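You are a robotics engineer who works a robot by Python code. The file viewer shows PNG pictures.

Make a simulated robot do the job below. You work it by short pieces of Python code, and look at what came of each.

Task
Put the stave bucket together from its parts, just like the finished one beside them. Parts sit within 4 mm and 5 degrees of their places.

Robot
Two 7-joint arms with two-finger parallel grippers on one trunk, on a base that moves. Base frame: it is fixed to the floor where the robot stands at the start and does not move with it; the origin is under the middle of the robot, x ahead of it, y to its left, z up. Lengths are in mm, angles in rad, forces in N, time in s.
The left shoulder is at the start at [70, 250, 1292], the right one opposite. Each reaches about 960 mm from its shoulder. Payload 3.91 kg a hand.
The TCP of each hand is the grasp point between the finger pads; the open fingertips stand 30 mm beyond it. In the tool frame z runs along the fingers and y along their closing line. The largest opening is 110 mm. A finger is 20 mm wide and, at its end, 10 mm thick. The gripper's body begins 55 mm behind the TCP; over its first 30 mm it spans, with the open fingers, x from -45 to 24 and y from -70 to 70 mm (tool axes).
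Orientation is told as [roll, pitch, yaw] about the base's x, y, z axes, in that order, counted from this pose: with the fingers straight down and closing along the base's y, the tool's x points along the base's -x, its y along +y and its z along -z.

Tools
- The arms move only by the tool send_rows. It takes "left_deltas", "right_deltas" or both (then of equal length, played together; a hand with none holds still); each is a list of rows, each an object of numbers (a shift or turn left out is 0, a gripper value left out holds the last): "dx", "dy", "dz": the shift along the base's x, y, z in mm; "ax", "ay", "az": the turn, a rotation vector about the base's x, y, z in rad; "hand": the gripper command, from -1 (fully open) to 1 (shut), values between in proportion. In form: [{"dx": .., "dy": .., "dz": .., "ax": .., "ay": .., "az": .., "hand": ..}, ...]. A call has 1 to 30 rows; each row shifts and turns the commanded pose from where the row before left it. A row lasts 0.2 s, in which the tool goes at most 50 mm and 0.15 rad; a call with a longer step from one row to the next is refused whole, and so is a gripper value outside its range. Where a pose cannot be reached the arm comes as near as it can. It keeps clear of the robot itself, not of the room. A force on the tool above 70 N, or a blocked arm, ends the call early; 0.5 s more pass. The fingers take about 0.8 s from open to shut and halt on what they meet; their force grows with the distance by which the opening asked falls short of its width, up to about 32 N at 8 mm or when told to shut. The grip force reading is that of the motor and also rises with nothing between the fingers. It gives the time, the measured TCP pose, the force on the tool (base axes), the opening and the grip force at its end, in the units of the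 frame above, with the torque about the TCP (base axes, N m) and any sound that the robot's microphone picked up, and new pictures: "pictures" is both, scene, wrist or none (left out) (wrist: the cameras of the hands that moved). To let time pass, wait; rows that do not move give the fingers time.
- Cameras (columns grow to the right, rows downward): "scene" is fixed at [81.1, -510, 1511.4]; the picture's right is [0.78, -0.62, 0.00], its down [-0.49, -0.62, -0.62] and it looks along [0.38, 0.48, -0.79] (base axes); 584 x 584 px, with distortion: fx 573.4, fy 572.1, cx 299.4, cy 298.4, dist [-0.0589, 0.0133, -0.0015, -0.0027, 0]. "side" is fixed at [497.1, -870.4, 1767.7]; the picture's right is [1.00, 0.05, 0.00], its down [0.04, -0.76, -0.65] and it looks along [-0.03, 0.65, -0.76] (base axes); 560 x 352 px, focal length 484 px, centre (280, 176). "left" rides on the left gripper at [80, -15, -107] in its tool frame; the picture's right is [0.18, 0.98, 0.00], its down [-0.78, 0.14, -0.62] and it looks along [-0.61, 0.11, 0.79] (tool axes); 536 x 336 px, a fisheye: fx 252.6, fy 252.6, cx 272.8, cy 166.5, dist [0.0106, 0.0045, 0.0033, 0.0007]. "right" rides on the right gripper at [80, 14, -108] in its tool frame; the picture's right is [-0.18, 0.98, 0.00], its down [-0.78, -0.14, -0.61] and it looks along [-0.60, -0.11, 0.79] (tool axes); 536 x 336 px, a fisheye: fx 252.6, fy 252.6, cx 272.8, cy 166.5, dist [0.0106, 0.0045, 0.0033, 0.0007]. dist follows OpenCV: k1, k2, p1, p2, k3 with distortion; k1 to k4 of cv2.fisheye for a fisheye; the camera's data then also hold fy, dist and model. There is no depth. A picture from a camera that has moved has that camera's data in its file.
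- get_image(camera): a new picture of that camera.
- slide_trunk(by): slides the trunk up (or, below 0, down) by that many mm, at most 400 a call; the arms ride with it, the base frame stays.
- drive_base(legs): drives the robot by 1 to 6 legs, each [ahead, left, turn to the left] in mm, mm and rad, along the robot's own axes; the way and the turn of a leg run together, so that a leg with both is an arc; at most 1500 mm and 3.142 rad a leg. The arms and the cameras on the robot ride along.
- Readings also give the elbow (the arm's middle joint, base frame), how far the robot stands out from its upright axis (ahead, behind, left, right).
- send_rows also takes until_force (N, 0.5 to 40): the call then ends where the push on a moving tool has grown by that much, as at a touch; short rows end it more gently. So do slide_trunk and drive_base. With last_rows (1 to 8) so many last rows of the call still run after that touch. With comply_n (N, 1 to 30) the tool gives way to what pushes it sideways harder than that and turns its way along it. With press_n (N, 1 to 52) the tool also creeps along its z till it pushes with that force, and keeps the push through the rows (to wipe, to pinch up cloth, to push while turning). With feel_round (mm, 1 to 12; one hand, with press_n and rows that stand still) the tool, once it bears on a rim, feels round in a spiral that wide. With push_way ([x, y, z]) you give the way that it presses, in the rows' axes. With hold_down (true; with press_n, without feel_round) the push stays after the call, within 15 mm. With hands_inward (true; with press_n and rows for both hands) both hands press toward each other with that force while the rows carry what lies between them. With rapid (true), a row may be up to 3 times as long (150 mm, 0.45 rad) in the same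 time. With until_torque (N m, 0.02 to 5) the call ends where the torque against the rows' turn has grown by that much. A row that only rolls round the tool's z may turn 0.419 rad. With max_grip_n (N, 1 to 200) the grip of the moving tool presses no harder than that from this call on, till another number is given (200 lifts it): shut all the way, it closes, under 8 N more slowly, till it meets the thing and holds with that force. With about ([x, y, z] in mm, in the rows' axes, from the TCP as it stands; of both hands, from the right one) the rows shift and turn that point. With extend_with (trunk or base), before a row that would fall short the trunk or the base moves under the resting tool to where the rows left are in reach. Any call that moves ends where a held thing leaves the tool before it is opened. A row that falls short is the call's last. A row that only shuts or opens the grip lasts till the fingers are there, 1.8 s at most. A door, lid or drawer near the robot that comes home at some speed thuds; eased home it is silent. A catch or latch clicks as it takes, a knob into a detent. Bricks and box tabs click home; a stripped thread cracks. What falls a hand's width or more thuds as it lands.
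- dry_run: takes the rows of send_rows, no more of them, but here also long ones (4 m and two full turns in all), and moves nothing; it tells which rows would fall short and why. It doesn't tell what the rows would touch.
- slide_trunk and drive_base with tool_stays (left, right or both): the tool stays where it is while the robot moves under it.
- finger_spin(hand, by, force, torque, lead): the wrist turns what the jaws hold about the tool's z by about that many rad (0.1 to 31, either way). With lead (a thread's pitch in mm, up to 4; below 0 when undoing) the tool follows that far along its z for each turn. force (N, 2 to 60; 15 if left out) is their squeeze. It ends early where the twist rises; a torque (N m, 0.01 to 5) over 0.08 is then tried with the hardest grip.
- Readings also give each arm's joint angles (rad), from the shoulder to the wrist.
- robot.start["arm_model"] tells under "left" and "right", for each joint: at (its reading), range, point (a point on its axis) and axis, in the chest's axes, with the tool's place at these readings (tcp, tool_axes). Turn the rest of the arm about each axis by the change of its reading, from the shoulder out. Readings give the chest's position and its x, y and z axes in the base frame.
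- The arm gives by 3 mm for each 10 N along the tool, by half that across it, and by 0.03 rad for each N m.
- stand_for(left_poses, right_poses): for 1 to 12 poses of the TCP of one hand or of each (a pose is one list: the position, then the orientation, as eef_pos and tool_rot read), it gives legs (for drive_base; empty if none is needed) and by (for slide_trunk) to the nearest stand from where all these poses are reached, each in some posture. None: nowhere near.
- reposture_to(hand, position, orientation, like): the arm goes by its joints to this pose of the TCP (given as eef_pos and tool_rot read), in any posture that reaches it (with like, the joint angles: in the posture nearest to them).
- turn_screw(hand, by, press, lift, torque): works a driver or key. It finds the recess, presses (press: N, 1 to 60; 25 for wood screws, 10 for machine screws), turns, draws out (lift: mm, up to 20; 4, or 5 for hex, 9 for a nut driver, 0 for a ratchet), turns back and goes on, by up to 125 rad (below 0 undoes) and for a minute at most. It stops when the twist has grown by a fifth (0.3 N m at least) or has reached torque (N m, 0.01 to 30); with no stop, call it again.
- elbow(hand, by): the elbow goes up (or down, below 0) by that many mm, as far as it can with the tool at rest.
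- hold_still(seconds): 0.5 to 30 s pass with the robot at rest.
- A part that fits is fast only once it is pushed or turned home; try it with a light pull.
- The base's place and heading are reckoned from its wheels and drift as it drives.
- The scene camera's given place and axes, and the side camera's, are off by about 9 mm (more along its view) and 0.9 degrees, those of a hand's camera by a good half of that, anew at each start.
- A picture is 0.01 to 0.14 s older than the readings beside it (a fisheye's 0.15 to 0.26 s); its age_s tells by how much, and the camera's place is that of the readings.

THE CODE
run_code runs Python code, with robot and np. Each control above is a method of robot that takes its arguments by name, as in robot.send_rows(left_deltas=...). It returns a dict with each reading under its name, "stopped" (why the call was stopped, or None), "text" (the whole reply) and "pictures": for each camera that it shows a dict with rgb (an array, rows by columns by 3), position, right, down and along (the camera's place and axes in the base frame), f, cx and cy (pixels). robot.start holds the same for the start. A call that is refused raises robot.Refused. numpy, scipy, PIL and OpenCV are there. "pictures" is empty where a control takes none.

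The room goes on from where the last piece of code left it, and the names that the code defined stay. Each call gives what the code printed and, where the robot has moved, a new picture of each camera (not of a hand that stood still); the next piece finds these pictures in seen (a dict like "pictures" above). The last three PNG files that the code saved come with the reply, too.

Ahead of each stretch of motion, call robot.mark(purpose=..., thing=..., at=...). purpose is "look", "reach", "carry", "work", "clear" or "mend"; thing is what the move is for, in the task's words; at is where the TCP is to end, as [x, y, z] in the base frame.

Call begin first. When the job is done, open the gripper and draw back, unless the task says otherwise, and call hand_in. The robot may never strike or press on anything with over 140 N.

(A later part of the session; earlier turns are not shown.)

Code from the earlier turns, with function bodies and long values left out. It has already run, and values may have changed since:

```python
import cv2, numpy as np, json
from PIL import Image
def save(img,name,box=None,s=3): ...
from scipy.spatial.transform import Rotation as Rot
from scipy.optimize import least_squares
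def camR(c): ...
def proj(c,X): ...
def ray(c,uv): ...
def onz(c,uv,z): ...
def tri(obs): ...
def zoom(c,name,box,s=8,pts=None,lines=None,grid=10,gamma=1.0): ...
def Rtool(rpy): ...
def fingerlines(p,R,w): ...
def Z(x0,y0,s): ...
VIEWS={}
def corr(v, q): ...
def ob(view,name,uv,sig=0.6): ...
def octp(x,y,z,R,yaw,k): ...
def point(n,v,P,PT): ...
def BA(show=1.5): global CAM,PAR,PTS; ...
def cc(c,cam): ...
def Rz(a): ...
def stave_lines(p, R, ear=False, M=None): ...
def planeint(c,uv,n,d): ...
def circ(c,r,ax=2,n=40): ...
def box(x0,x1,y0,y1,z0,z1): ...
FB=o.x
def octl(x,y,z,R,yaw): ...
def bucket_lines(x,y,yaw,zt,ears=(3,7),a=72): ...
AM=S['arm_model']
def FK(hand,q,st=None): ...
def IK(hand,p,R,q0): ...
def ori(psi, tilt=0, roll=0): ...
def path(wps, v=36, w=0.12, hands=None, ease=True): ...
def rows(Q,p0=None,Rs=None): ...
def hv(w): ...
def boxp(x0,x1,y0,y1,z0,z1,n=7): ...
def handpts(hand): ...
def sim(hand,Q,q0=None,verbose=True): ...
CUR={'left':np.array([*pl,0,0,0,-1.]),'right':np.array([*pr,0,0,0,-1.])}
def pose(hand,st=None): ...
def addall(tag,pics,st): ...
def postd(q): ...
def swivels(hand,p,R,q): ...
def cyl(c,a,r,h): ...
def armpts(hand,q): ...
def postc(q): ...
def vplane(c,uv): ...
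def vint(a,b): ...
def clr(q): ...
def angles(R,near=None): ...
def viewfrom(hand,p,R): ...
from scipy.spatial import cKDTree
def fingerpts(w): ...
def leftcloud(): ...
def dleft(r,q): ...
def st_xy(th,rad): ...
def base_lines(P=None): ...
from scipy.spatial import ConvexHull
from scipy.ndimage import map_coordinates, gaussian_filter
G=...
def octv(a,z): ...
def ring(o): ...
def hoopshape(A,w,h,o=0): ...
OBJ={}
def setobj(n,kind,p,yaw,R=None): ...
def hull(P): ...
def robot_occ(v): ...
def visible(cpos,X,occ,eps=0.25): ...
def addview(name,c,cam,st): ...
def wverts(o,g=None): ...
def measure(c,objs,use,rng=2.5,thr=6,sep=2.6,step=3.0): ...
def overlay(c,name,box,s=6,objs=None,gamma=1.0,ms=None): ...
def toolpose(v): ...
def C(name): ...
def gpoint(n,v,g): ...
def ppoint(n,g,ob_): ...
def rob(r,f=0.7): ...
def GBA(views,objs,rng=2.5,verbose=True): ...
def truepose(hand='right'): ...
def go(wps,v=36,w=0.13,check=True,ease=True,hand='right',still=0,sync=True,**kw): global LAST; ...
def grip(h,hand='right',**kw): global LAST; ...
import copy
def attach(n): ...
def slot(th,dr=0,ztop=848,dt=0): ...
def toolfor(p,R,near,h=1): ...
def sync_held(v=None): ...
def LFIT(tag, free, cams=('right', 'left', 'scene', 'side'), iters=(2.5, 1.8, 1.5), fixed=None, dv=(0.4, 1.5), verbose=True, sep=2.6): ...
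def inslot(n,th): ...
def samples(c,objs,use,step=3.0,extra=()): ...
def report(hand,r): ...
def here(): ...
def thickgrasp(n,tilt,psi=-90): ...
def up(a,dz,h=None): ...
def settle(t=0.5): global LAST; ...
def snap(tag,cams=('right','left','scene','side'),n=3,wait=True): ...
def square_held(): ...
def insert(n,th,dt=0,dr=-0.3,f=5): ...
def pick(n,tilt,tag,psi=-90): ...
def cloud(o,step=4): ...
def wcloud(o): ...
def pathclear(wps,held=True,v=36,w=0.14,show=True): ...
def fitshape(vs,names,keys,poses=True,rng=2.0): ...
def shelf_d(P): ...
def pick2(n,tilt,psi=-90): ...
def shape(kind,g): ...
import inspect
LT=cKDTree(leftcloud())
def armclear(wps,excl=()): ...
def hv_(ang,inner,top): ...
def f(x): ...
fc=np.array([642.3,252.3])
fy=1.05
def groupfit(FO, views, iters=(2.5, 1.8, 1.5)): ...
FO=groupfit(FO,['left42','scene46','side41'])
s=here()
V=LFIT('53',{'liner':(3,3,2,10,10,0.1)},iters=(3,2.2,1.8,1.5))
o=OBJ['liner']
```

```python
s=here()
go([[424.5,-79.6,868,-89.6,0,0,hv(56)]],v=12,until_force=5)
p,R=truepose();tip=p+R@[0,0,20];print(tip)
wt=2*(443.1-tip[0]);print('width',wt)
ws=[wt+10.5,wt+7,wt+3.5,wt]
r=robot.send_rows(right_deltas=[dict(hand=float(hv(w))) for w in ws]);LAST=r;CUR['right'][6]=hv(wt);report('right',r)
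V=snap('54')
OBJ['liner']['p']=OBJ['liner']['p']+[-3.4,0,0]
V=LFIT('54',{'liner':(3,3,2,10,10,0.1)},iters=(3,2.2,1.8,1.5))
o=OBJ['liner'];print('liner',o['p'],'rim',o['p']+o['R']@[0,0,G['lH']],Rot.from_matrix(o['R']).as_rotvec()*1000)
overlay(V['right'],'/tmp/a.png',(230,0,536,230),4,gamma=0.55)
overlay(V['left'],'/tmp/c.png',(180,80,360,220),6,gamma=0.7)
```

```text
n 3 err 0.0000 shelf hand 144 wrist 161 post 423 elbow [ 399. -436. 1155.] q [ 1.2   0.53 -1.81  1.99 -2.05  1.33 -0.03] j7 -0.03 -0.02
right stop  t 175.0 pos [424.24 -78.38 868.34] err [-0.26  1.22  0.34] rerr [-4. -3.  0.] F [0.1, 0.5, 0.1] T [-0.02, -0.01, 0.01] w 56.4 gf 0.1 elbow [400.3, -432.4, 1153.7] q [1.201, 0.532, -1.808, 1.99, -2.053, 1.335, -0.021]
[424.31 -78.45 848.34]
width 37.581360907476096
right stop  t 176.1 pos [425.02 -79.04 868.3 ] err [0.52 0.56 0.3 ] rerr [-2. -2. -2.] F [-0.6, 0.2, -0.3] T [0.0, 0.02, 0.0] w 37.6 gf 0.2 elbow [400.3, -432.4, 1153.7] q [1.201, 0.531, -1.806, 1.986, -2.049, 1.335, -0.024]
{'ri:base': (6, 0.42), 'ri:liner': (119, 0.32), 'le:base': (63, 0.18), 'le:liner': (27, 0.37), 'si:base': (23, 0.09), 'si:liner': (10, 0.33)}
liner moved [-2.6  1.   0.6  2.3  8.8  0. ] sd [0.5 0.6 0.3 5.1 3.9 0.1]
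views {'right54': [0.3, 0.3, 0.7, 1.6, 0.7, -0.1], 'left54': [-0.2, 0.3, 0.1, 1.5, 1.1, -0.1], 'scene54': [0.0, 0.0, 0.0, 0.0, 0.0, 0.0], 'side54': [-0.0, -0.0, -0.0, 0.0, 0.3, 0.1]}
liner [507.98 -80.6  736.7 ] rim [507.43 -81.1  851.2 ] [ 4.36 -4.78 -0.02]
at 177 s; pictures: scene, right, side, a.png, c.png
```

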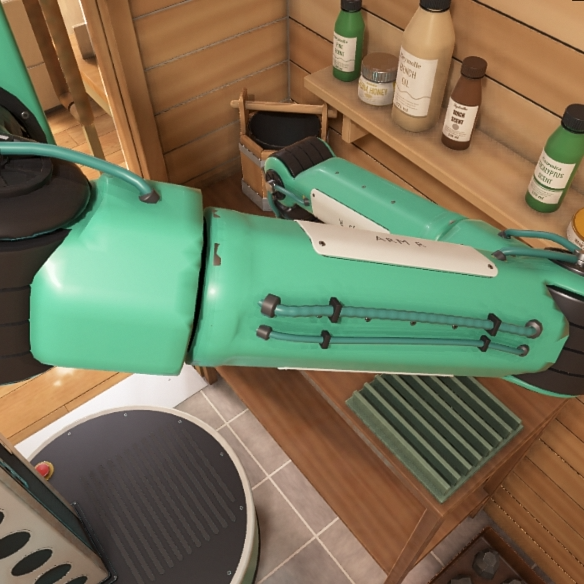

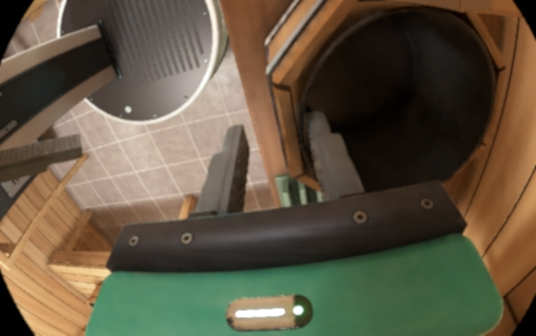

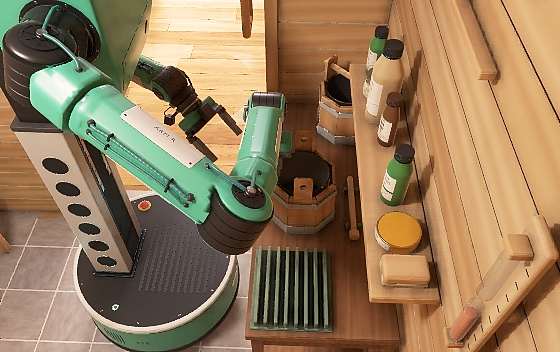

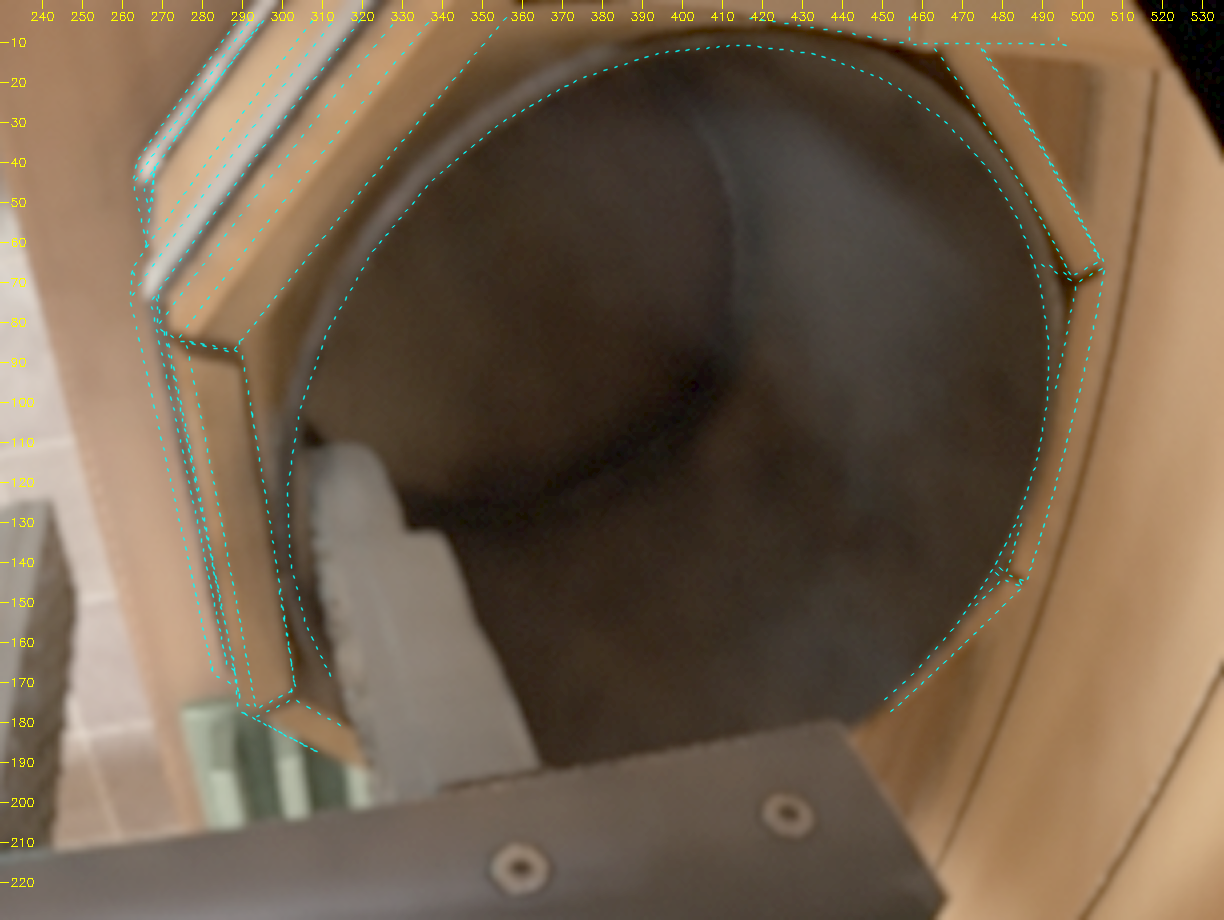

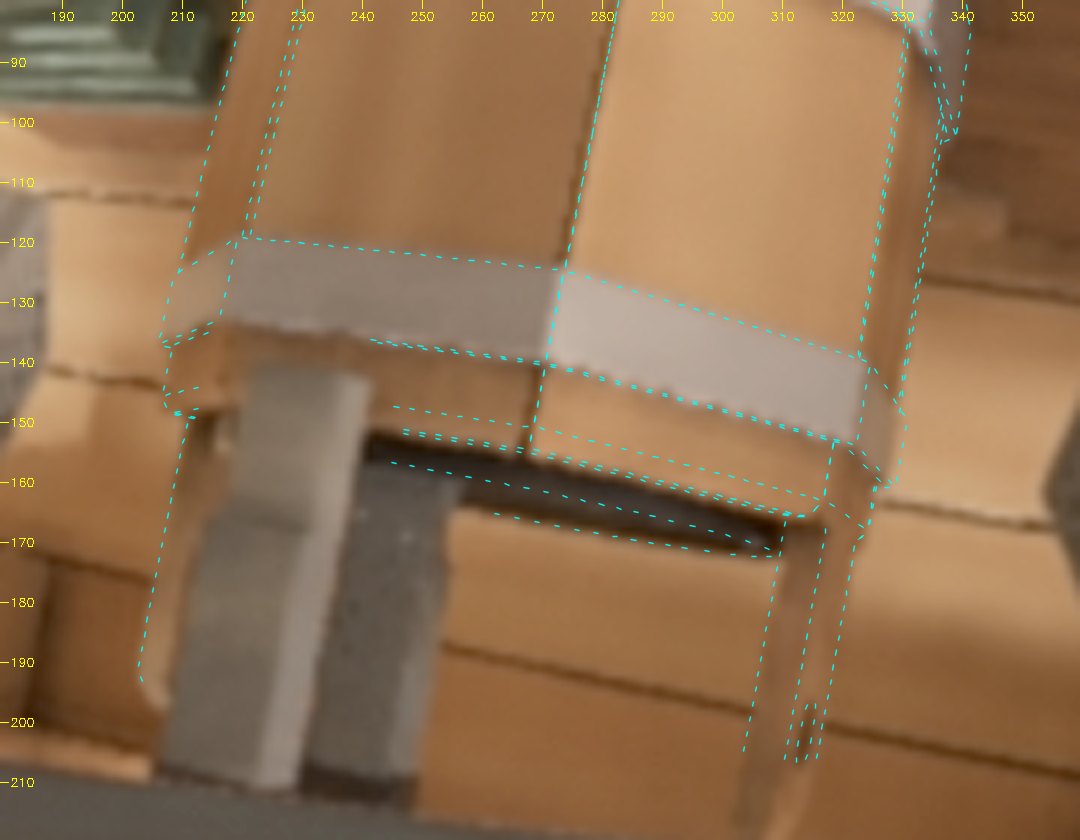

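```python
pts=np.array([[645,17,722],[648,-185,722.]])
tiles=[]
for vn in VIEWS:
    if not vn.startswith('right'): continue
    c=C(vn);u=proj(c,pts);d=np.linalg.norm(pts-c['position'],axis=1)
    if (u[:,0]>10).all() and (u[:,0]<526).all() and (u[:,1]>5).all() and (u[:,1]<200).all(): print(vn,u.round().tolist(),d.round(),c['position'].round())
def crop(vn,P,m=25,s=5,gamma=0.7,lines=None):
    c=C(vn);u=proj(c,P);x0,y0=np.maximum(u.min(0)-m,0).astype(int);x1,y1=(u.max(0)+m).astype(int)
    zoom(c,'/tmp/_t.png',(x0,y0,min(x1,c['rgb'].shape[1]),min(y1,c['rgb'].shape[0])),s,gamma=gamma,lines=lines);return np.array(Image.open('/tmp/_t.png'))
def mont(ims,name):
    H=max(i.shape[0] for i in ims);Image.fromarray(np.hstack([np.pad(i,((0,H-i.shape[0]),(0,4),(0,0))) for i in ims])).save(name)
mont([crop(v,pts) for v in ('right5','right6','right9')],'/tmp/a.png')
mont([crop(v,pts) for v in ('right10','right12','right14')],'/tmp/b.png')
```

```text
right0 [[467.0, 128.0], [397.0, 139.0]] [687. 585.] [ 334. -409. 1162.]
right5 [[356.0, 63.0], [190.0, 95.0]] [307. 320.] [476. -67. 964.]
right6 [[369.0, 81.0], [184.0, 116.0]] [274. 286.] [481. -70. 924.]
right9 [[322.0, 149.0], [193.0, 86.0]] [376. 308.] [ 477. -202.  978.]
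right10 [[329.0, 165.0], [184.0, 100.0]] [345. 271.] [ 484. -200.  936.]
right19 [[396.0, 134.0], [274.0, 153.0]] [429. 401.] [ 424. -145. 1051.]
right20 [[406.0, 142.0], [273.0, 164.0]] [395. 363.] [ 430. -148. 1009.]
right25 [[461.0, 49.0], [356.0, 139.0]] [370. 391.] [380. -48. 971.]
right26 [[481.0, 64.0], [363.0, 158.0]] [341. 362.] [385. -52. 931.]
right42 [[398.0, 74.0], [393.0, 157.0]] [521. 616.] [ 430.  180. 1168.]
right47 [[421.0, 99.0], [408.0, 186.0]] [458. 569.] [ 421.  197. 1079.]
at 177 s; pictures: _t.png
```

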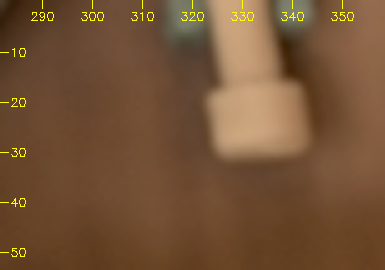

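```python
def crop(vn,P,m=25,s=5,gamma=0.7,lines=None,c=None):
    c=c or C(vn);u=proj(c,P);x0,y0=np.maximum(u.min(0)-m,0).astype(int);x1,y1=(u.max(0)+m).astype(int)
    zoom(c,'/tmp/_t.bmp',(x0,y0,min(x1,c['rgb'].shape[1]),min(y1,c['rgb'].shape[0])),s,gamma=gamma,lines=lines);return np.array(Image.open('/tmp/_t.bmp'))
def mont(ims,name,ax=1):
    H=max(i.shape[0] for i in ims);W=max(i.shape[1] for i in ims)
    im=np.hstack([np.pad(i,((0,H-i.shape[0]),(0,4),(0,0))) for i in ims]) if ax==1 else np.vstack([np.pad(i,((0,4),(0,W-i.shape[1]),(0,0))) for i in ims])
    Image.fromarray(im).save(name)
mont([crop(v,pts) for v in ('right5','right6')],'/tmp/r1.png',0)
mont([crop(v,pts) for v in ('right9','right10')],'/tmp/r2.png',0)
mont([crop(v,pts,s=4) for v in ('right20','right26')],'/tmp/r3.png',1)
```

```text
at 177 s; pictures: r1.png, r2.png, r3.png
```

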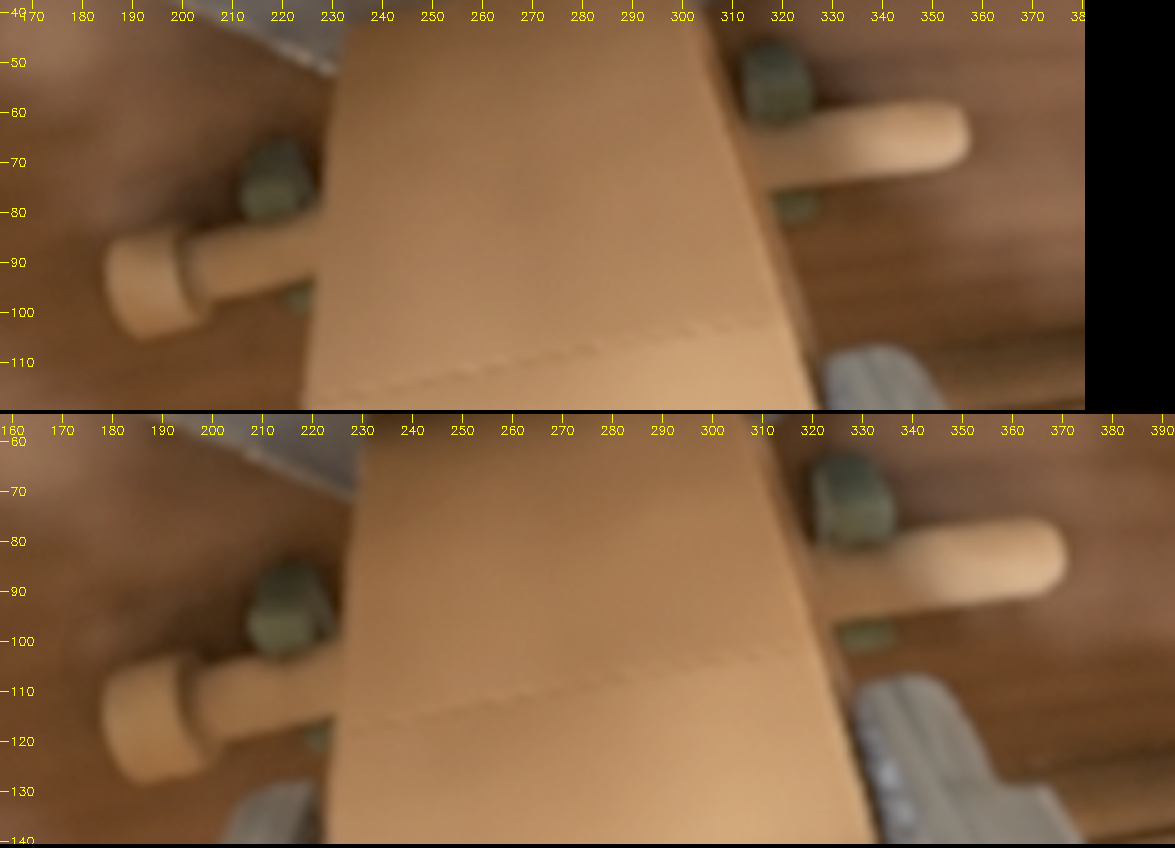

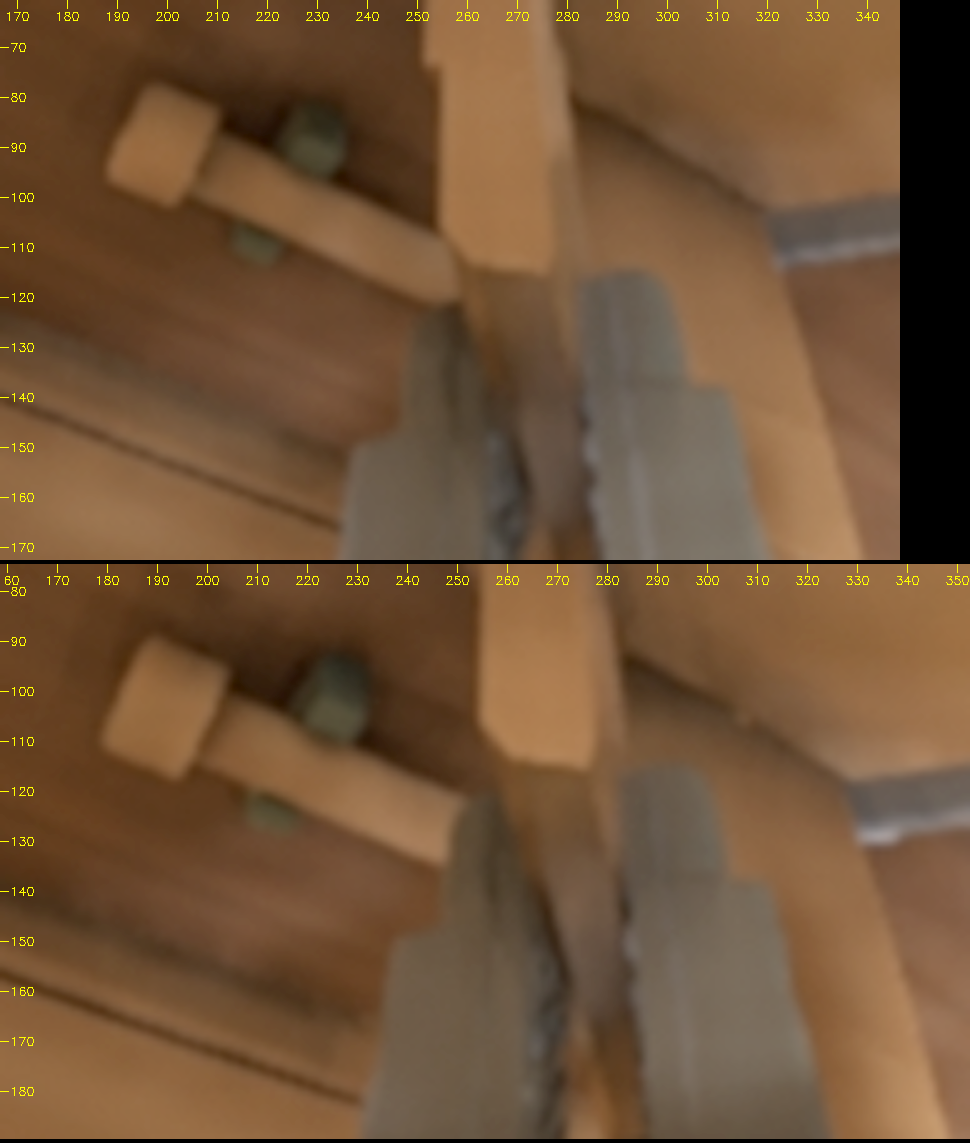

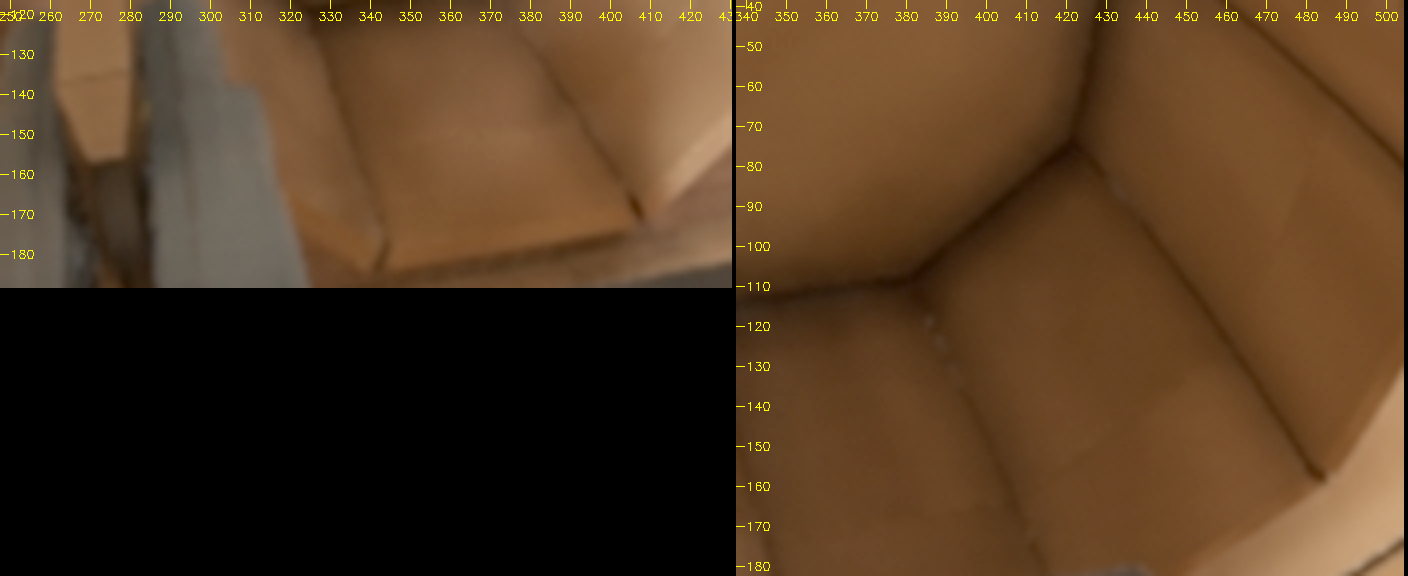

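```python
ROD=dict(p=np.array([647.5,-166,722.]),u=np.array([-0.012,1,0.]),L=184.,r=7.7,R=13.5,hl=19.,c=3.)
ROD['u']/=np.linalg.norm(ROD['u'])
def rodframe(u):
    a=np.cross(u,[0,0,1.]);a/=np.linalg.norm(a);return a,np.cross(a,u)
def rodpts(g,par):
    # par rows: (k0,k1,an0,an1,t) between two ring points
    rings=np.array([(-g['hl'],g['R']-1),(-g['hl']+1,g['R']),(-1,g['R']),(0,g['R']-1),(0,g['r']),(g['L']-g['c'],g['r']),(g['L'],g['r']-g['c']*0.8)])
    a,b=rodframe(g['u'])
    def P(k,an): k=k.astype(int);return g['p']+np.outer(rings[k,0],g['u'])+rings[k,1][:,None]*(np.outer(np.cos(an),a)+np.outer(np.sin(an),b))
    return P(par[:,0],par[:,2])*(1-par[:,4:5])+P(par[:,1],par[:,3])*par[:,4:5]
def rodsil(c,g,step=2.0):
    an=np.linspace(0,2*np.pi,72,endpoint=False);out=[];hs=[]
    d=g['p']+g['u']*g['L']/2-c['position'];d/=np.linalg.norm(d);e1=np.cross(d,[0.3,0.2,1]);e1/=np.linalg.norm(e1);e2=np.cross(d,e1)
    gn=lambda X:np.c_[(X-c['position'])@e1,(X-c['position'])@e2]/((X-c['position'])@d)[:,None]
    for ks in ((0,1,2,3),(4,5,6)):
        par=np.array([(k,k,a,a,0) for k in ks for a in an]);X=rodpts(g,par);h=ConvexHull(gn(X));hs.append(h);v=h.vertices;U=proj(c,X);l=[];acc=0
        for i,j in zip(v,np.roll(v,-1)):
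            ln=np.linalg.norm(U[j]-U[i])
            while acc<ln: l.append((par[i,0],par[j,0],par[i,2],par[j,2],acc/ln));acc+=step
            acc-=ln
        out.append(np.array(l))
    res=[]
    for k in (0,1):
        q=gn(rodpts(g,out[k]));eq=hs[1-k].equations;res.append(out[k][(q@eq[:,:2].T+eq[:,2]).max(1)>0.006])
    par=np.vstack(res);U=proj(c,rodpts(g,par));p2=par.copy();p2[:,4]+=0.01;T=proj(c,rodpts(g,p2))-U;T/=np.linalg.norm(T,axis=1)[:,None]+1e-12
    return par,U,T
def edgefind(c,u,t,rng,thr=4):
    nrm=np.c_[-t[:,1],t[:,0]];img=np.sqrt(c['rgb'].astype(float)/255)*255;offs=np.arange(-rng-1,rng+1.01,0.25)
    pts=u[:,None,None,:]+offs[None,:,None,None]*nrm[:,None,None,:]+np.array([-1,0,1])[None,None,:,None]*t[:,None,None,:]
    pr_=np.stack([map_coordinates(img[:,:,k],[pts[...,1],pts[...,0]],order=3,mode='nearest').mean(2) for k in range(3)],-1)
    gr=np.linalg.norm(pr_[:,4:]-pr_[:,:-4],axis=-1)/np.sqrt(3);of=offs[2:-2];m=np.zeros_like(u);w=np.zeros(len(u))
    for k,g in enumerate(gr):
        i=np.argmax(g*np.exp(-0.5*(of/rng/1.1)**2))
        while 0<i<len(g)-1 and max(g[i-1],g[i+1])>g[i]: i+=1 if g[i+1]>g[i-1] else -1
        if i<1 or i>len(g)-2 or g[i]<thr: continue
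        m[k]=u[k]+(of[i]+0.125*(g[i-1]-g[i+1])/(g[i-1]-2*g[i]+g[i+1]-1e-9))*nrm[k];w[k]=min(1,g[i]/14)
    return m,nrm,w
def RFIT(views,g0,keys=(),sp=(3,3,3),sa=20,iters=(3,2,1.5,1.5),verbose=True):
    # views: name -> list of (s0,s1) stretches that are in sight
    x=np.zeros(5+len(keys));a,b=rodframe(g0['u']);sig=np.r_[sp,sa,sa,[2]*len(keys)]
    def un(x):
        g=dict(g0);g['p']=g0['p']+x[:3];u=g0['u']+(a*x[3]+b*x[4])/1000;g['u']=u/np.linalg.norm(u)
        for i,k in enumerate(keys): g[k]=g0[k]+x[5+i]
        return g
    for rng in iters:
        g=un(x);MS=[]
        for vn,ss in views.items():
            c=C(vn);par,U,T=rodsil(c,g);s=(rodpts(g,par)-g['p'])@g['u'];k=np.any([(s>=s0)&(s<=s1) for s0,s1 in ss],0)&(U[:,1]>3)&(U[:,0]>3)&(U[:,0]<c['rgb'].shape[1]-4)
            if not k.any(): continue
            m,nr,w=edgefind(c,U[k],T[k],rng);ok=w>0;MS.append((vn,c,par[k][ok],m[ok],nr[ok],w[ok]))
        def res(x,raw=False):
            g=un(x);r=[((proj(c,rodpts(g,par))-m)*nr).sum(1) for vn,c,par,m,nr,w in MS]
            if raw: return {M[0]:(len(e),float(np.median(np.abs(e)).round(2))) for M,e in zip(MS,r) if len(e)}
            return np.concatenate([rob(e,0.6)*np.sqrt(M[5])/0.9 for M,e in zip(MS,r)]+[x/sig])
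        o=least_squares(res,x);x=o.x
    g=un(x)
    if verbose: print(res(x,True),'\n x',x.round(1),'sd',np.sqrt(np.diag(np.linalg.inv(o.jac.T@o.jac))).round(1),'\n',{k:np.round(v,4 if k=='u' else 1) for k,v in g.items()},'tip',(g['p']+g['u']*g['L']).round(1))
    return g
def rodlines(c,g):
    par,U,T=rodsil(c,g,3);return [[a-b*0.5,a+b*0.5] for a,b in zip(U,T)]
def rodcrop(vn,g,s=5,m=20,gamma=0.7):
    return crop(vn,np.array([g['p']-g['u']*g['hl'],g['p']+g['u']*g['L']]),m,s,gamma,rodlines(C(vn),g))
RV={'right5':[(-30,14),(155,200)],'right6':[(-30,14),(155,200)],'right9':[(-30,14),(40,60)],'right10':[(-30,14),(36,48)],'scene41':[(-30,12),(40,85)],'scene46':[(-30,12),(40,85)],'side41':[(-30,-3),(40,125),(160,200)],'side47':[(-30,-3),(40,125),(160,200)],'right47':[(50,120),(160,200)],'right42':[(300,301)]}
ROD=RFIT(RV,ROD,keys=('L','r','R','hl','c'))
mont([rodcrop(v,ROD) for v in ('right6','right10')],'/tmp/r1.png',0)
mont([rodcrop(v,ROD,8,12) for v in ('scene41','side41','right47')],'/tmp/r2.png',1)
```

```text
{'right5': (66, 0.32), 'right6': (74, 0.48), 'right9': (50, 0.31), 'right10': (51, 0.42), 'scene41': (40, 0.22), 'scene46': (38, 0.21), 'side41': (45, 0.17), 'side47': (45, 0.18), 'right47': (44, 0.69)} 
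 x [ 0.2 -1.4  0.1  0.4  5.2  0.2  0.5 -0.8 -0.2  1.4] sd [0.3 0.5 0.4 3.9 5.4 0.7 0.1 0.2 0.5 0.8] 
 {'p': array([ 647.7, -167.4,  722.1]), 'u': array([-0.01,  1.  ,  0.01]), 'L': np.float64(184.2), 'r': np.float64(8.2), 'R': np.float64(12.7), 'hl': np.float64(18.8), 'c': np.float64(4.4)} tip [645.6  16.8 723. ]
at 177 s; pictures: r1.png, r2.png
```

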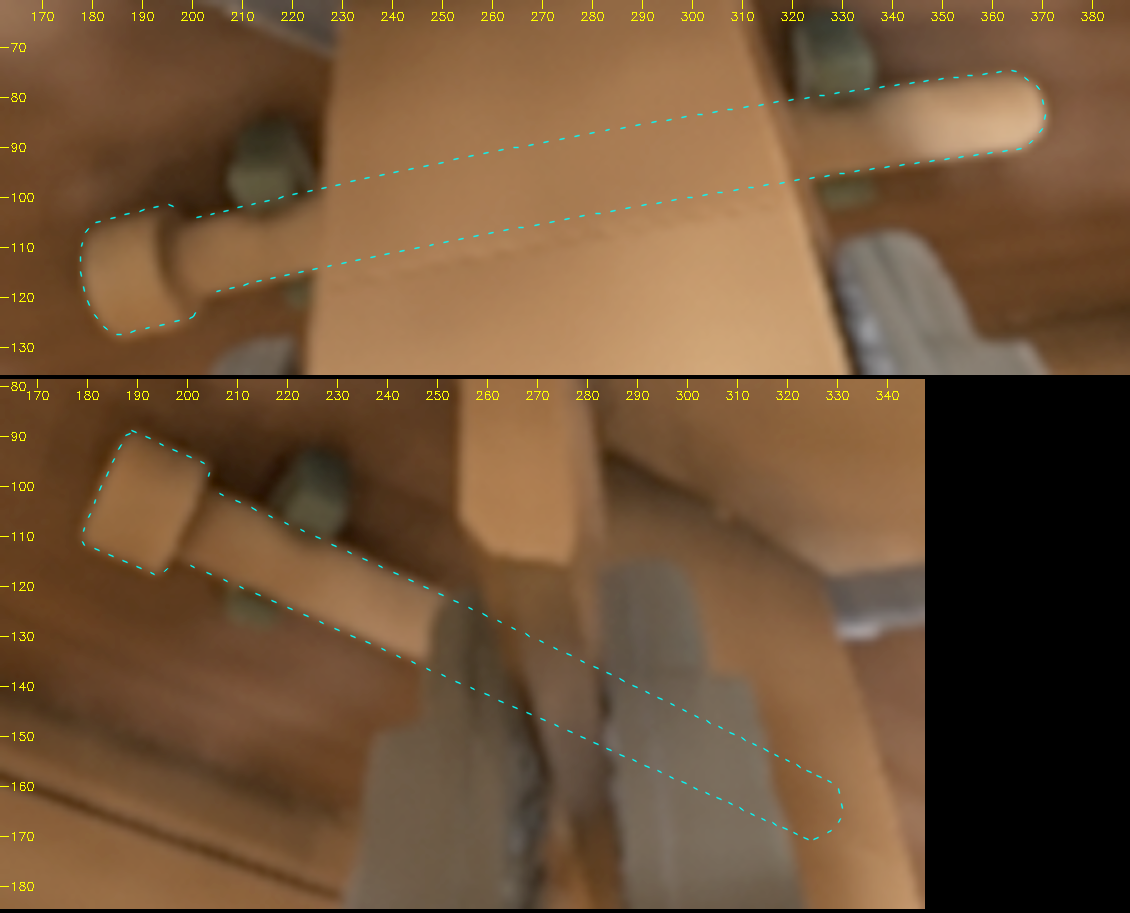

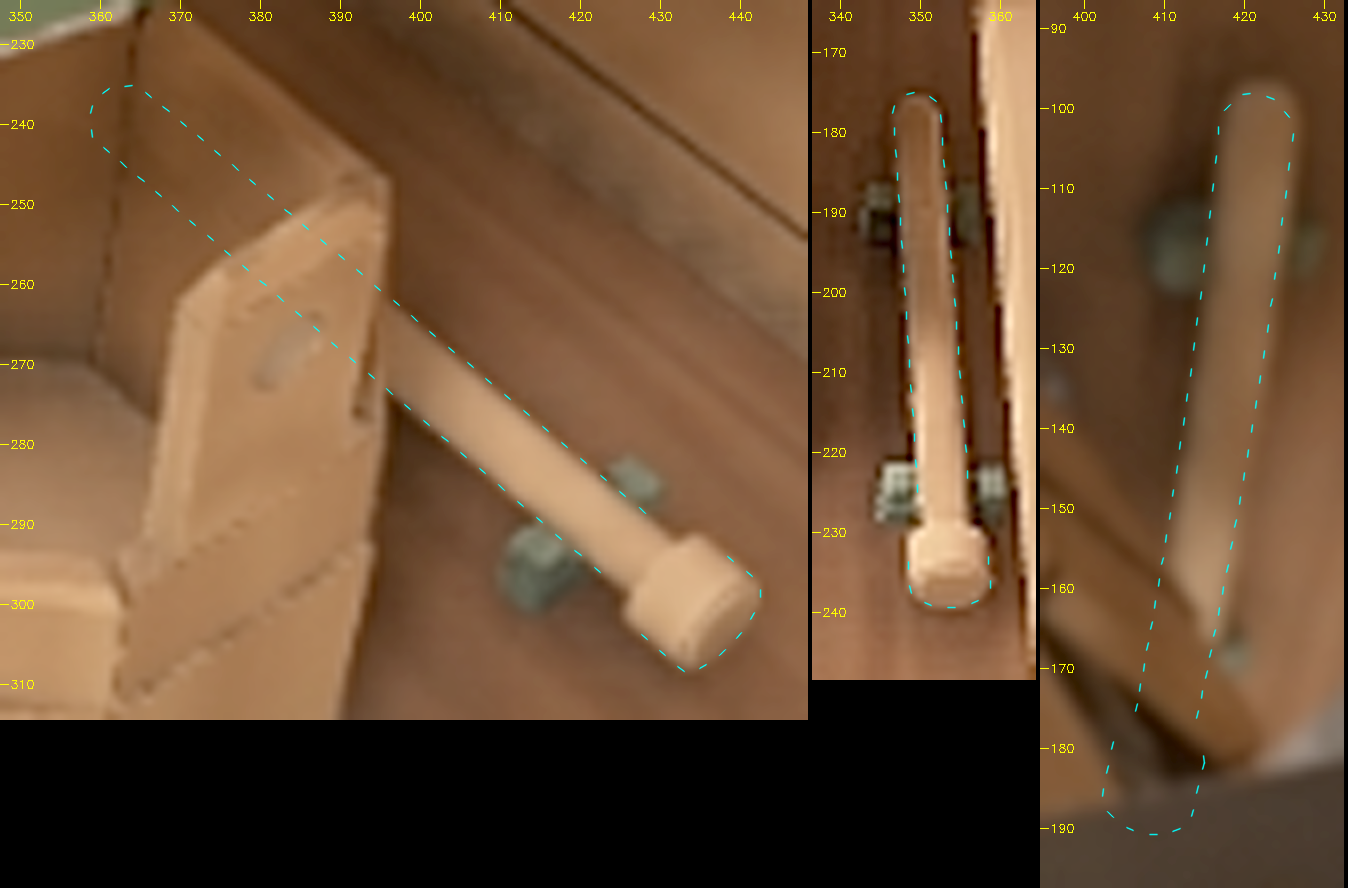

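```python
ROD['r']=8.0
e7=FO['S7'];hc=e7['p']+e7['R']@[9.1,0,G['hole']];uu=-e7['R'][:,0]
FR_=dict(ROD,p=hc,u=uu)
FR2=RFIT({'scene46':[(-30,-4),(14,150),(170,200)],'scene41':[(-30,-4),(14,150),(170,200)],'side41':[(95,145)],'left42':[(20,140),(172,200)],'left41':[(172,200)]},FR_,sp=(4,4,3))
print('along',(FR2['p']-hc)@uu,'across',(FR2['p']-hc)-uu*((FR2['p']-hc)@uu))
mont([rodcrop('scene46',FR2,9,12),rodcrop('left42',FR2,7,12)],'/tmp/r1.png',0)
print(LAST['text'][:1200])
```

```text
{'scene46': (93, 0.17), 'scene41': (38, 1.06), 'side41': (14, 0.1), 'left42': (57, 0.13), 'left41': (8, 0.32)} 
 x [-1.4 -0.9 -1.9 -0.6 -0.4] sd [0.8 0.8 0.6 9.  5.2] 
 {'p': array([698.1, 193.2, 891.2]), 'u': array([-0.71,  0.7 , -0.  ]), 'L': np.float64(184.2), 'r': np.float64(8.0), 'R': np.float64(12.7), 'hl': np.float64(18.8), 'c': np.float64(4.4)} tip [566.5 322.1 891.1]
along 0.36991612325768625 across [-1.14 -1.16 -1.91]
clock: 176.6
left_eef_pos: [290.9, 11.9, 861.8]
left_tool_rot: [-0.099, -0.874, -0.368]
left_force: [0.2, 0.2, -0.3]
left_mean force: [-0.08, -0.21, -0.27]
left_wrist_torque: [0.01, -0.01, -0.03]
left_gripper_width: 109.9
left_gripper_force: 0.0
left_joint angles: [-0.545, 0.204, -0.724, 2.281, -0.408, -0.874, 0.326]
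left_elbow: [-122.1, 315.4, 940.2]
right_eef_pos: [423.3, -80.8, 868.8]
right_tool_rot: [0.0, -0.002, -1.565]
right_force: [0.2, 0.5, -0.1]
right_mean force: [0.2, -0.04, -0.14]
right_wrist_torque: [0.01, 0.0, 0.01]
right_gripper_width: 37.6
right_gripper_force: 0.0
right_joint angles: [1.201, 0.531, -1.806, 1.986, -2.049, 1.335, -0.024]
right_elbow: [400.3, -432.4, 1153.7]
trunk travel left (down, up): [-724.0, 216.0]
robot x, y, heading: [-1.6, -2.5, 0.001]
stands out: [485.0, 290.0, 400.0, 510.0]
chest position: [2.1, -0.5, 1288.1]
chest axes: [[1.0, 0.0, -0.001], [0.0, 1.0, 0.0002], [0.001, -0.0002, 1.0]]
stops so far: 4
at 177 s; pictures: r1.png
```

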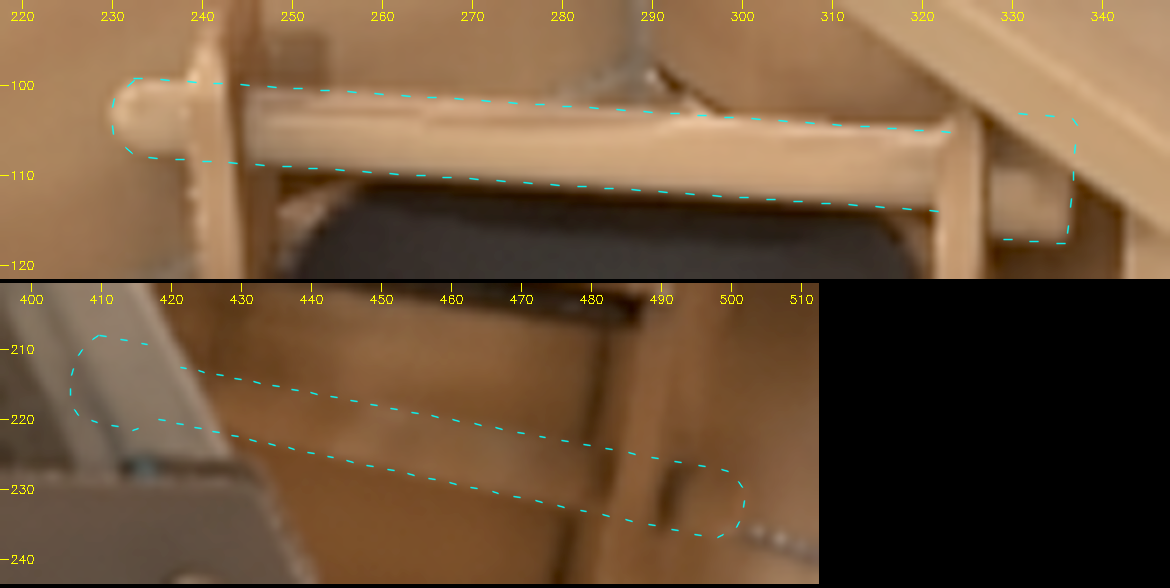

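```python
print(np.array(AM['right']['range']).round(2))
RACK=boxp(408,587,-432,-233,702,733,18)
def rodgrasp(g,tau,below=4.,back=1.,h=1):
    u=g['u'];psi=-90+np.degrees(np.arctan2(-u[0],u[1]));t=np.radians(tau);R=ori(psi,tau,0)
    tip=g['p']-u*(back+10*np.cos(t))-[0,0,below]
    return np.array([*(tip-R[:,2]*G['fz']),psi,tau,0,h])
def bracket_d(P):
    d=[]
    for y0,y1 in ((55,95),(-475,-430)):
        d.append(np.linalg.norm(np.c_[np.maximum(635-P[:,0],0),np.maximum(np.maximum(y0-P[:,1],P[:,1]-y1),0),np.maximum(np.maximum(900-P[:,2],P[:,2]-980),0)],axis=1))
    return np.min(d,0)
def fullclear(wps,start=None,q0=None,rod=None,show=True):
    Q=path([here() if start is None else start]+[list(a) for a in wps],18,0.07);o=sim('right',Q,q0=q0,verbose=False)
    T=cKDTree(np.vstack([wcloud(b) for b in OBJ.values()]+[RACK]));out=[]
    for r,oo in zip(Q,o):
        R=ori(*r[3:6]);H=np.vstack([handpts('right'),fingerpts((1-r[6])*55 if r[6]<0.99 else 25)])@R.T+r[:3];A=armpts('right',oo[7:]);HA=np.vstack([H,A])
        dr=0
        if rod is not None:
            X=r[:3]+(rod[0]+np.outer(np.linspace(-19,184,40),rod[1]))@R.T;dr=T.query(X)[0].min()-8
        out.append((oo[0]*1000,T.query(H)[0].min(),T.query(A)[0].min(),shelf_d(H).min(),shelf_d(A).min(),bracket_d(HA).min(),H[:,2].min()-702,742-HA[:,0].max(),LT.query(HA)[0].min(),dr))
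    out=np.array(out)
    if show: print('ikerr %.1f'%out[:,0].max(),dict(zip(['hand-obj','arm-obj','hand-shelf','arm-shelf','bracket','table','wall','left','rod-obj'],out[:,1:].min(0).round().tolist())),'\n   elbow',o[-1,4:7].round(),'q',o[-1,7:].round(2),'qmin',o[:,7:].min(0).round(2),'qmax',o[:,7:].max(0).round(2))
    return Q,o,out
for tau in (40,50,60):
    g=rodgrasp(ROD,tau,h=hv(44));f=ori(*g[3:6])[:,2];h=hv(44)
    pre=g.copy();pre[:3]-=f*32
    wps=[[425,-80,895,-89.6,0,0,h],[430,-180,915,-89.6,tau*0.3,0,h],[520,-262,860,g[3],tau*0.8,0,h],[625,-255,790,g[3],tau,0,h],pre,g]
    print('tau',tau,g.round(1));Q,o,out=fullclear(wps)
    Qs=path([here()]+wps,48,0.14);print('   ',robot.dry_run(right_deltas=rows(Qs))['text'][:400])
    up1=g.copy();up1[2]+=40;ins0=g.copy();ins0[:3]+=np.array([510,-358,891.5])-ROD['p'];ins1=ins0.copy();ins1[1]+=194
    Q,o2,out=fullclear([up1,ins0,ins1],start=g,q0=o[-1,7:])
```

```text
[[-1.15  2.97]
 [-0.4   2.57]
 [-2.57  2.57]
 [ 0.03  2.51]
 [-2.86  2.86]
 [-2.01  2.01]
 [-3.    3.  ]]
tau 40 [ 648.  -194.6  740.2  -89.3   40.     0.     0.2]
ikerr 0.0 {'hand-obj': 4.0, 'arm-obj': 111.0, 'hand-shelf': -6.0, 'arm-shelf': -11.0, 'bracket': 0.0, 'table': 9.0, 'wall': 38.0, 'left': 98.0, 'rod-obj': 0.0} 
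   elbow [ 356. -436. 1078.] q [ 0.93  0.53 -1.5   0.92 -1.03  0.9  -1.63] qmin [ 0.93  0.53 -1.81  0.92 -2.05  0.81 -1.63] qmax [ 1.25  1.07 -1.5   2.14 -1.03  1.37 -0.02]
    every row is in reach
ikerr 0.0 {'hand-obj': 2.0, 'arm-obj': 111.0, 'hand-shelf': -11.0, 'arm-shelf': -11.0, 'bracket': 9.0, 'table': 9.0, 'wall': 38.0, 'left': 215.0, 'rod-obj': 0.0} 
   elbow [ 280. -574. 1182.] q [ 1.11  0.99 -1.6   1.83 -1.31  0.77 -1.04] qmin [ 0.93  0.53 -1.6   0.92 -1.31  0.77 -1.63] qmax [ 1.11  1.24 -1.5   1.83 -1.    0.99 -1.04]
tau 50 [ 648.  -197.   736.6  -89.3   50.     0.     0.2]
ikerr 0.0 {'hand-obj': 4.0, 'arm-obj': 86.0, 'hand-shelf': -4.0, 'arm-shelf': -3.0, 'bracket': 0.0, 'table': 8.0, 'wall': 38.0, 'left': 98.0, 'rod-obj': 0.0} 
   elbow [ 349. -425. 1060.] q [ 0.88  0.5  -1.42  0.79 -0.84  1.   -1.85] qmin [ 0.88  0.5  -1.81  0.79 -2.05  0.78 -1.85] qmax [ 1.25  1.09 -1.42  2.14 -0.84  1.37 -0.02]
    every row is in reach
ikerr 0.0 {'hand-obj': 1.0, 'arm-obj': 86.0, 'hand-shelf': -11.0, 'arm-shelf': -11.0, 'bracket': 0.0, 'table': 8.0, 'wall': 38.0, 'left': 215.0, 'rod-obj': 0.0} 
   elbow [ 264. -578. 1165.] q [ 1.    1.01 -1.52  1.77 -1.05  0.73 -1.32] qmin [ 0.88  0.5  -1.52  0.79 -1.05  0.73 -1.85] qmax [ 1.    1.22 -1.41  1.77 -0.78  1.04 -1.32]
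tau 60 [ 648.1 -198.4  732.5  -89.3   60.     0.     0.2]
ikerr 0.1 {'hand-obj': 4.0, 'arm-obj': 61.0, 'hand-shelf': 3.0, 'arm-shelf': 11.0, 'bracket': 0.0, 'table': 7.0, 'wall': 37.0, 'left': 98.0, 'rod-obj': 0.0} 
   elbow [ 350. -398. 1042.] q [ 0.84  0.43 -1.36  0.59 -0.67  1.16 -2.05] qmin [ 0.84  0.43 -1.81  0.59 -2.05  0.75 -2.05] qmax [ 1.24  1.11 -1.35  2.14 -0.67  1.37 -0.02]
    every row is in reach
ikerr 0.0 {'hand-obj': 1.0, 'arm-obj': 61.0, 'hand-shelf': -11.0, 'arm-shelf': -5.0, 'bracket': 0.0, 'table': 7.0, 'wall': 38.0, 'left': 215.0, 'rod-obj': 0.0} 
   elbow [ 250. -577. 1143.] q [ 0.88  1.01 -1.43  1.69 -0.8   0.76 -1.59] qmin [ 0.82  0.43 -1.43  0.59 -0.8   0.76 -2.05] qmax [ 0.89  1.19 -1.33  1.69 -0.6   1.16 -1.59]
at 177 s; pictures: scene, side
```

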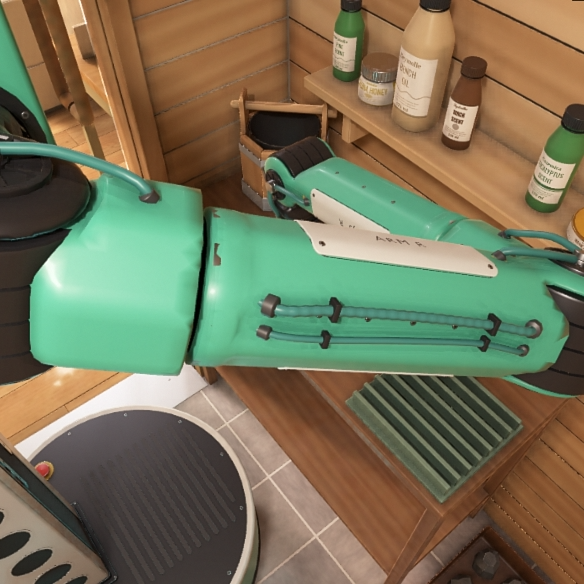

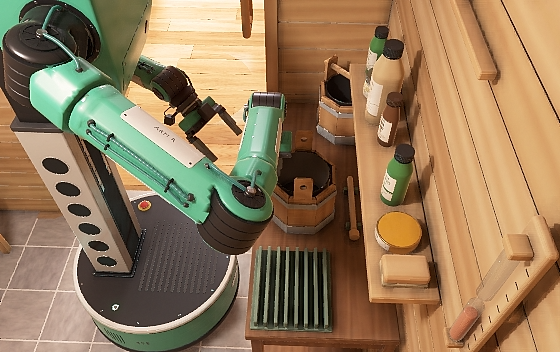

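```python
p,R,pts_,axs=FK('right',LAST['right_joint angles']);print('wrist in tool',R.T@(pts_[5]-p),R.T@(pts_[6]-p),R.T@(pts_[4]-p),'forearm',np.linalg.norm(pts_[5]-pts_[3]))
B=np.array([[640,-450,976],[740,-450,900.],[640,-400,976],[740,-500,976]])
for vn in VIEWS:
    c=C(vn);u=proj(c,B[:2]);d=(B[0]-c['position'])@c['along']
    if d>0 and (u[:,0]>10).all() and (u[:,0]<526).all() and (u[:,1]>5).all() and (u[:,1]<215).all() and not vn.startswith('s'): print(vn,u.round().tolist(),c['position'].round())
zoom(C('left42'),'/tmp/r1.png',(60,130,230,230),6,gamma=0.6)
zoom(C('scene46'),'/tmp/r2.png',(295,50,400,160),8,gamma=0.7)
```

```text
wrist in tool [   0.06   -0.07 -190.  ] [   0.03   -0.05 -135.  ] [-244.54   -5.95 -248.8 ] forearm 370.56089150111666
left40 [[145.0, 194.0], [174.0, 169.0]] [164.  55. 870.]
left41 [[145.0, 193.0], [174.0, 169.0]] [164.  55. 870.]
left42 [[145.0, 193.0], [174.0, 169.0]] [164.  55. 870.]
left43 [[145.0, 193.0], [174.0, 169.0]] [164.  55. 870.]
left44 [[145.0, 193.0], [174.0, 169.0]] [164.  55. 870.]
left45 [[145.0, 193.0], [174.0, 169.0]] [164.  55. 870.]
left46 [[145.0, 193.0], [174.0, 169.0]] [164.  55. 870.]
left47 [[145.0, 193.0], [174.0, 169.0]] [164.  55. 870.]
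left48 [[145.0, 193.0], [174.0, 169.0]] [164.  55. 870.]
left49 [[145.0, 194.0], [174.0, 169.0]] [164.  55. 870.]
left50 [[145.0, 193.0], [174.0, 169.0]] [164.  55. 870.]
left51 [[145.0, 193.0], [174.0, 169.0]] [164.  55. 870.]
left52 [[145.0, 193.0], [174.0, 169.0]] [164.  55. 870.]
left53 [[145.0, 193.0], [174.0, 169.0]] [164.  55. 870.]
left54 [[145.0, 193.0], [174.0, 169.0]] [164.  55. 870.]
at 177 s; pictures: r1.png, r2.png
```

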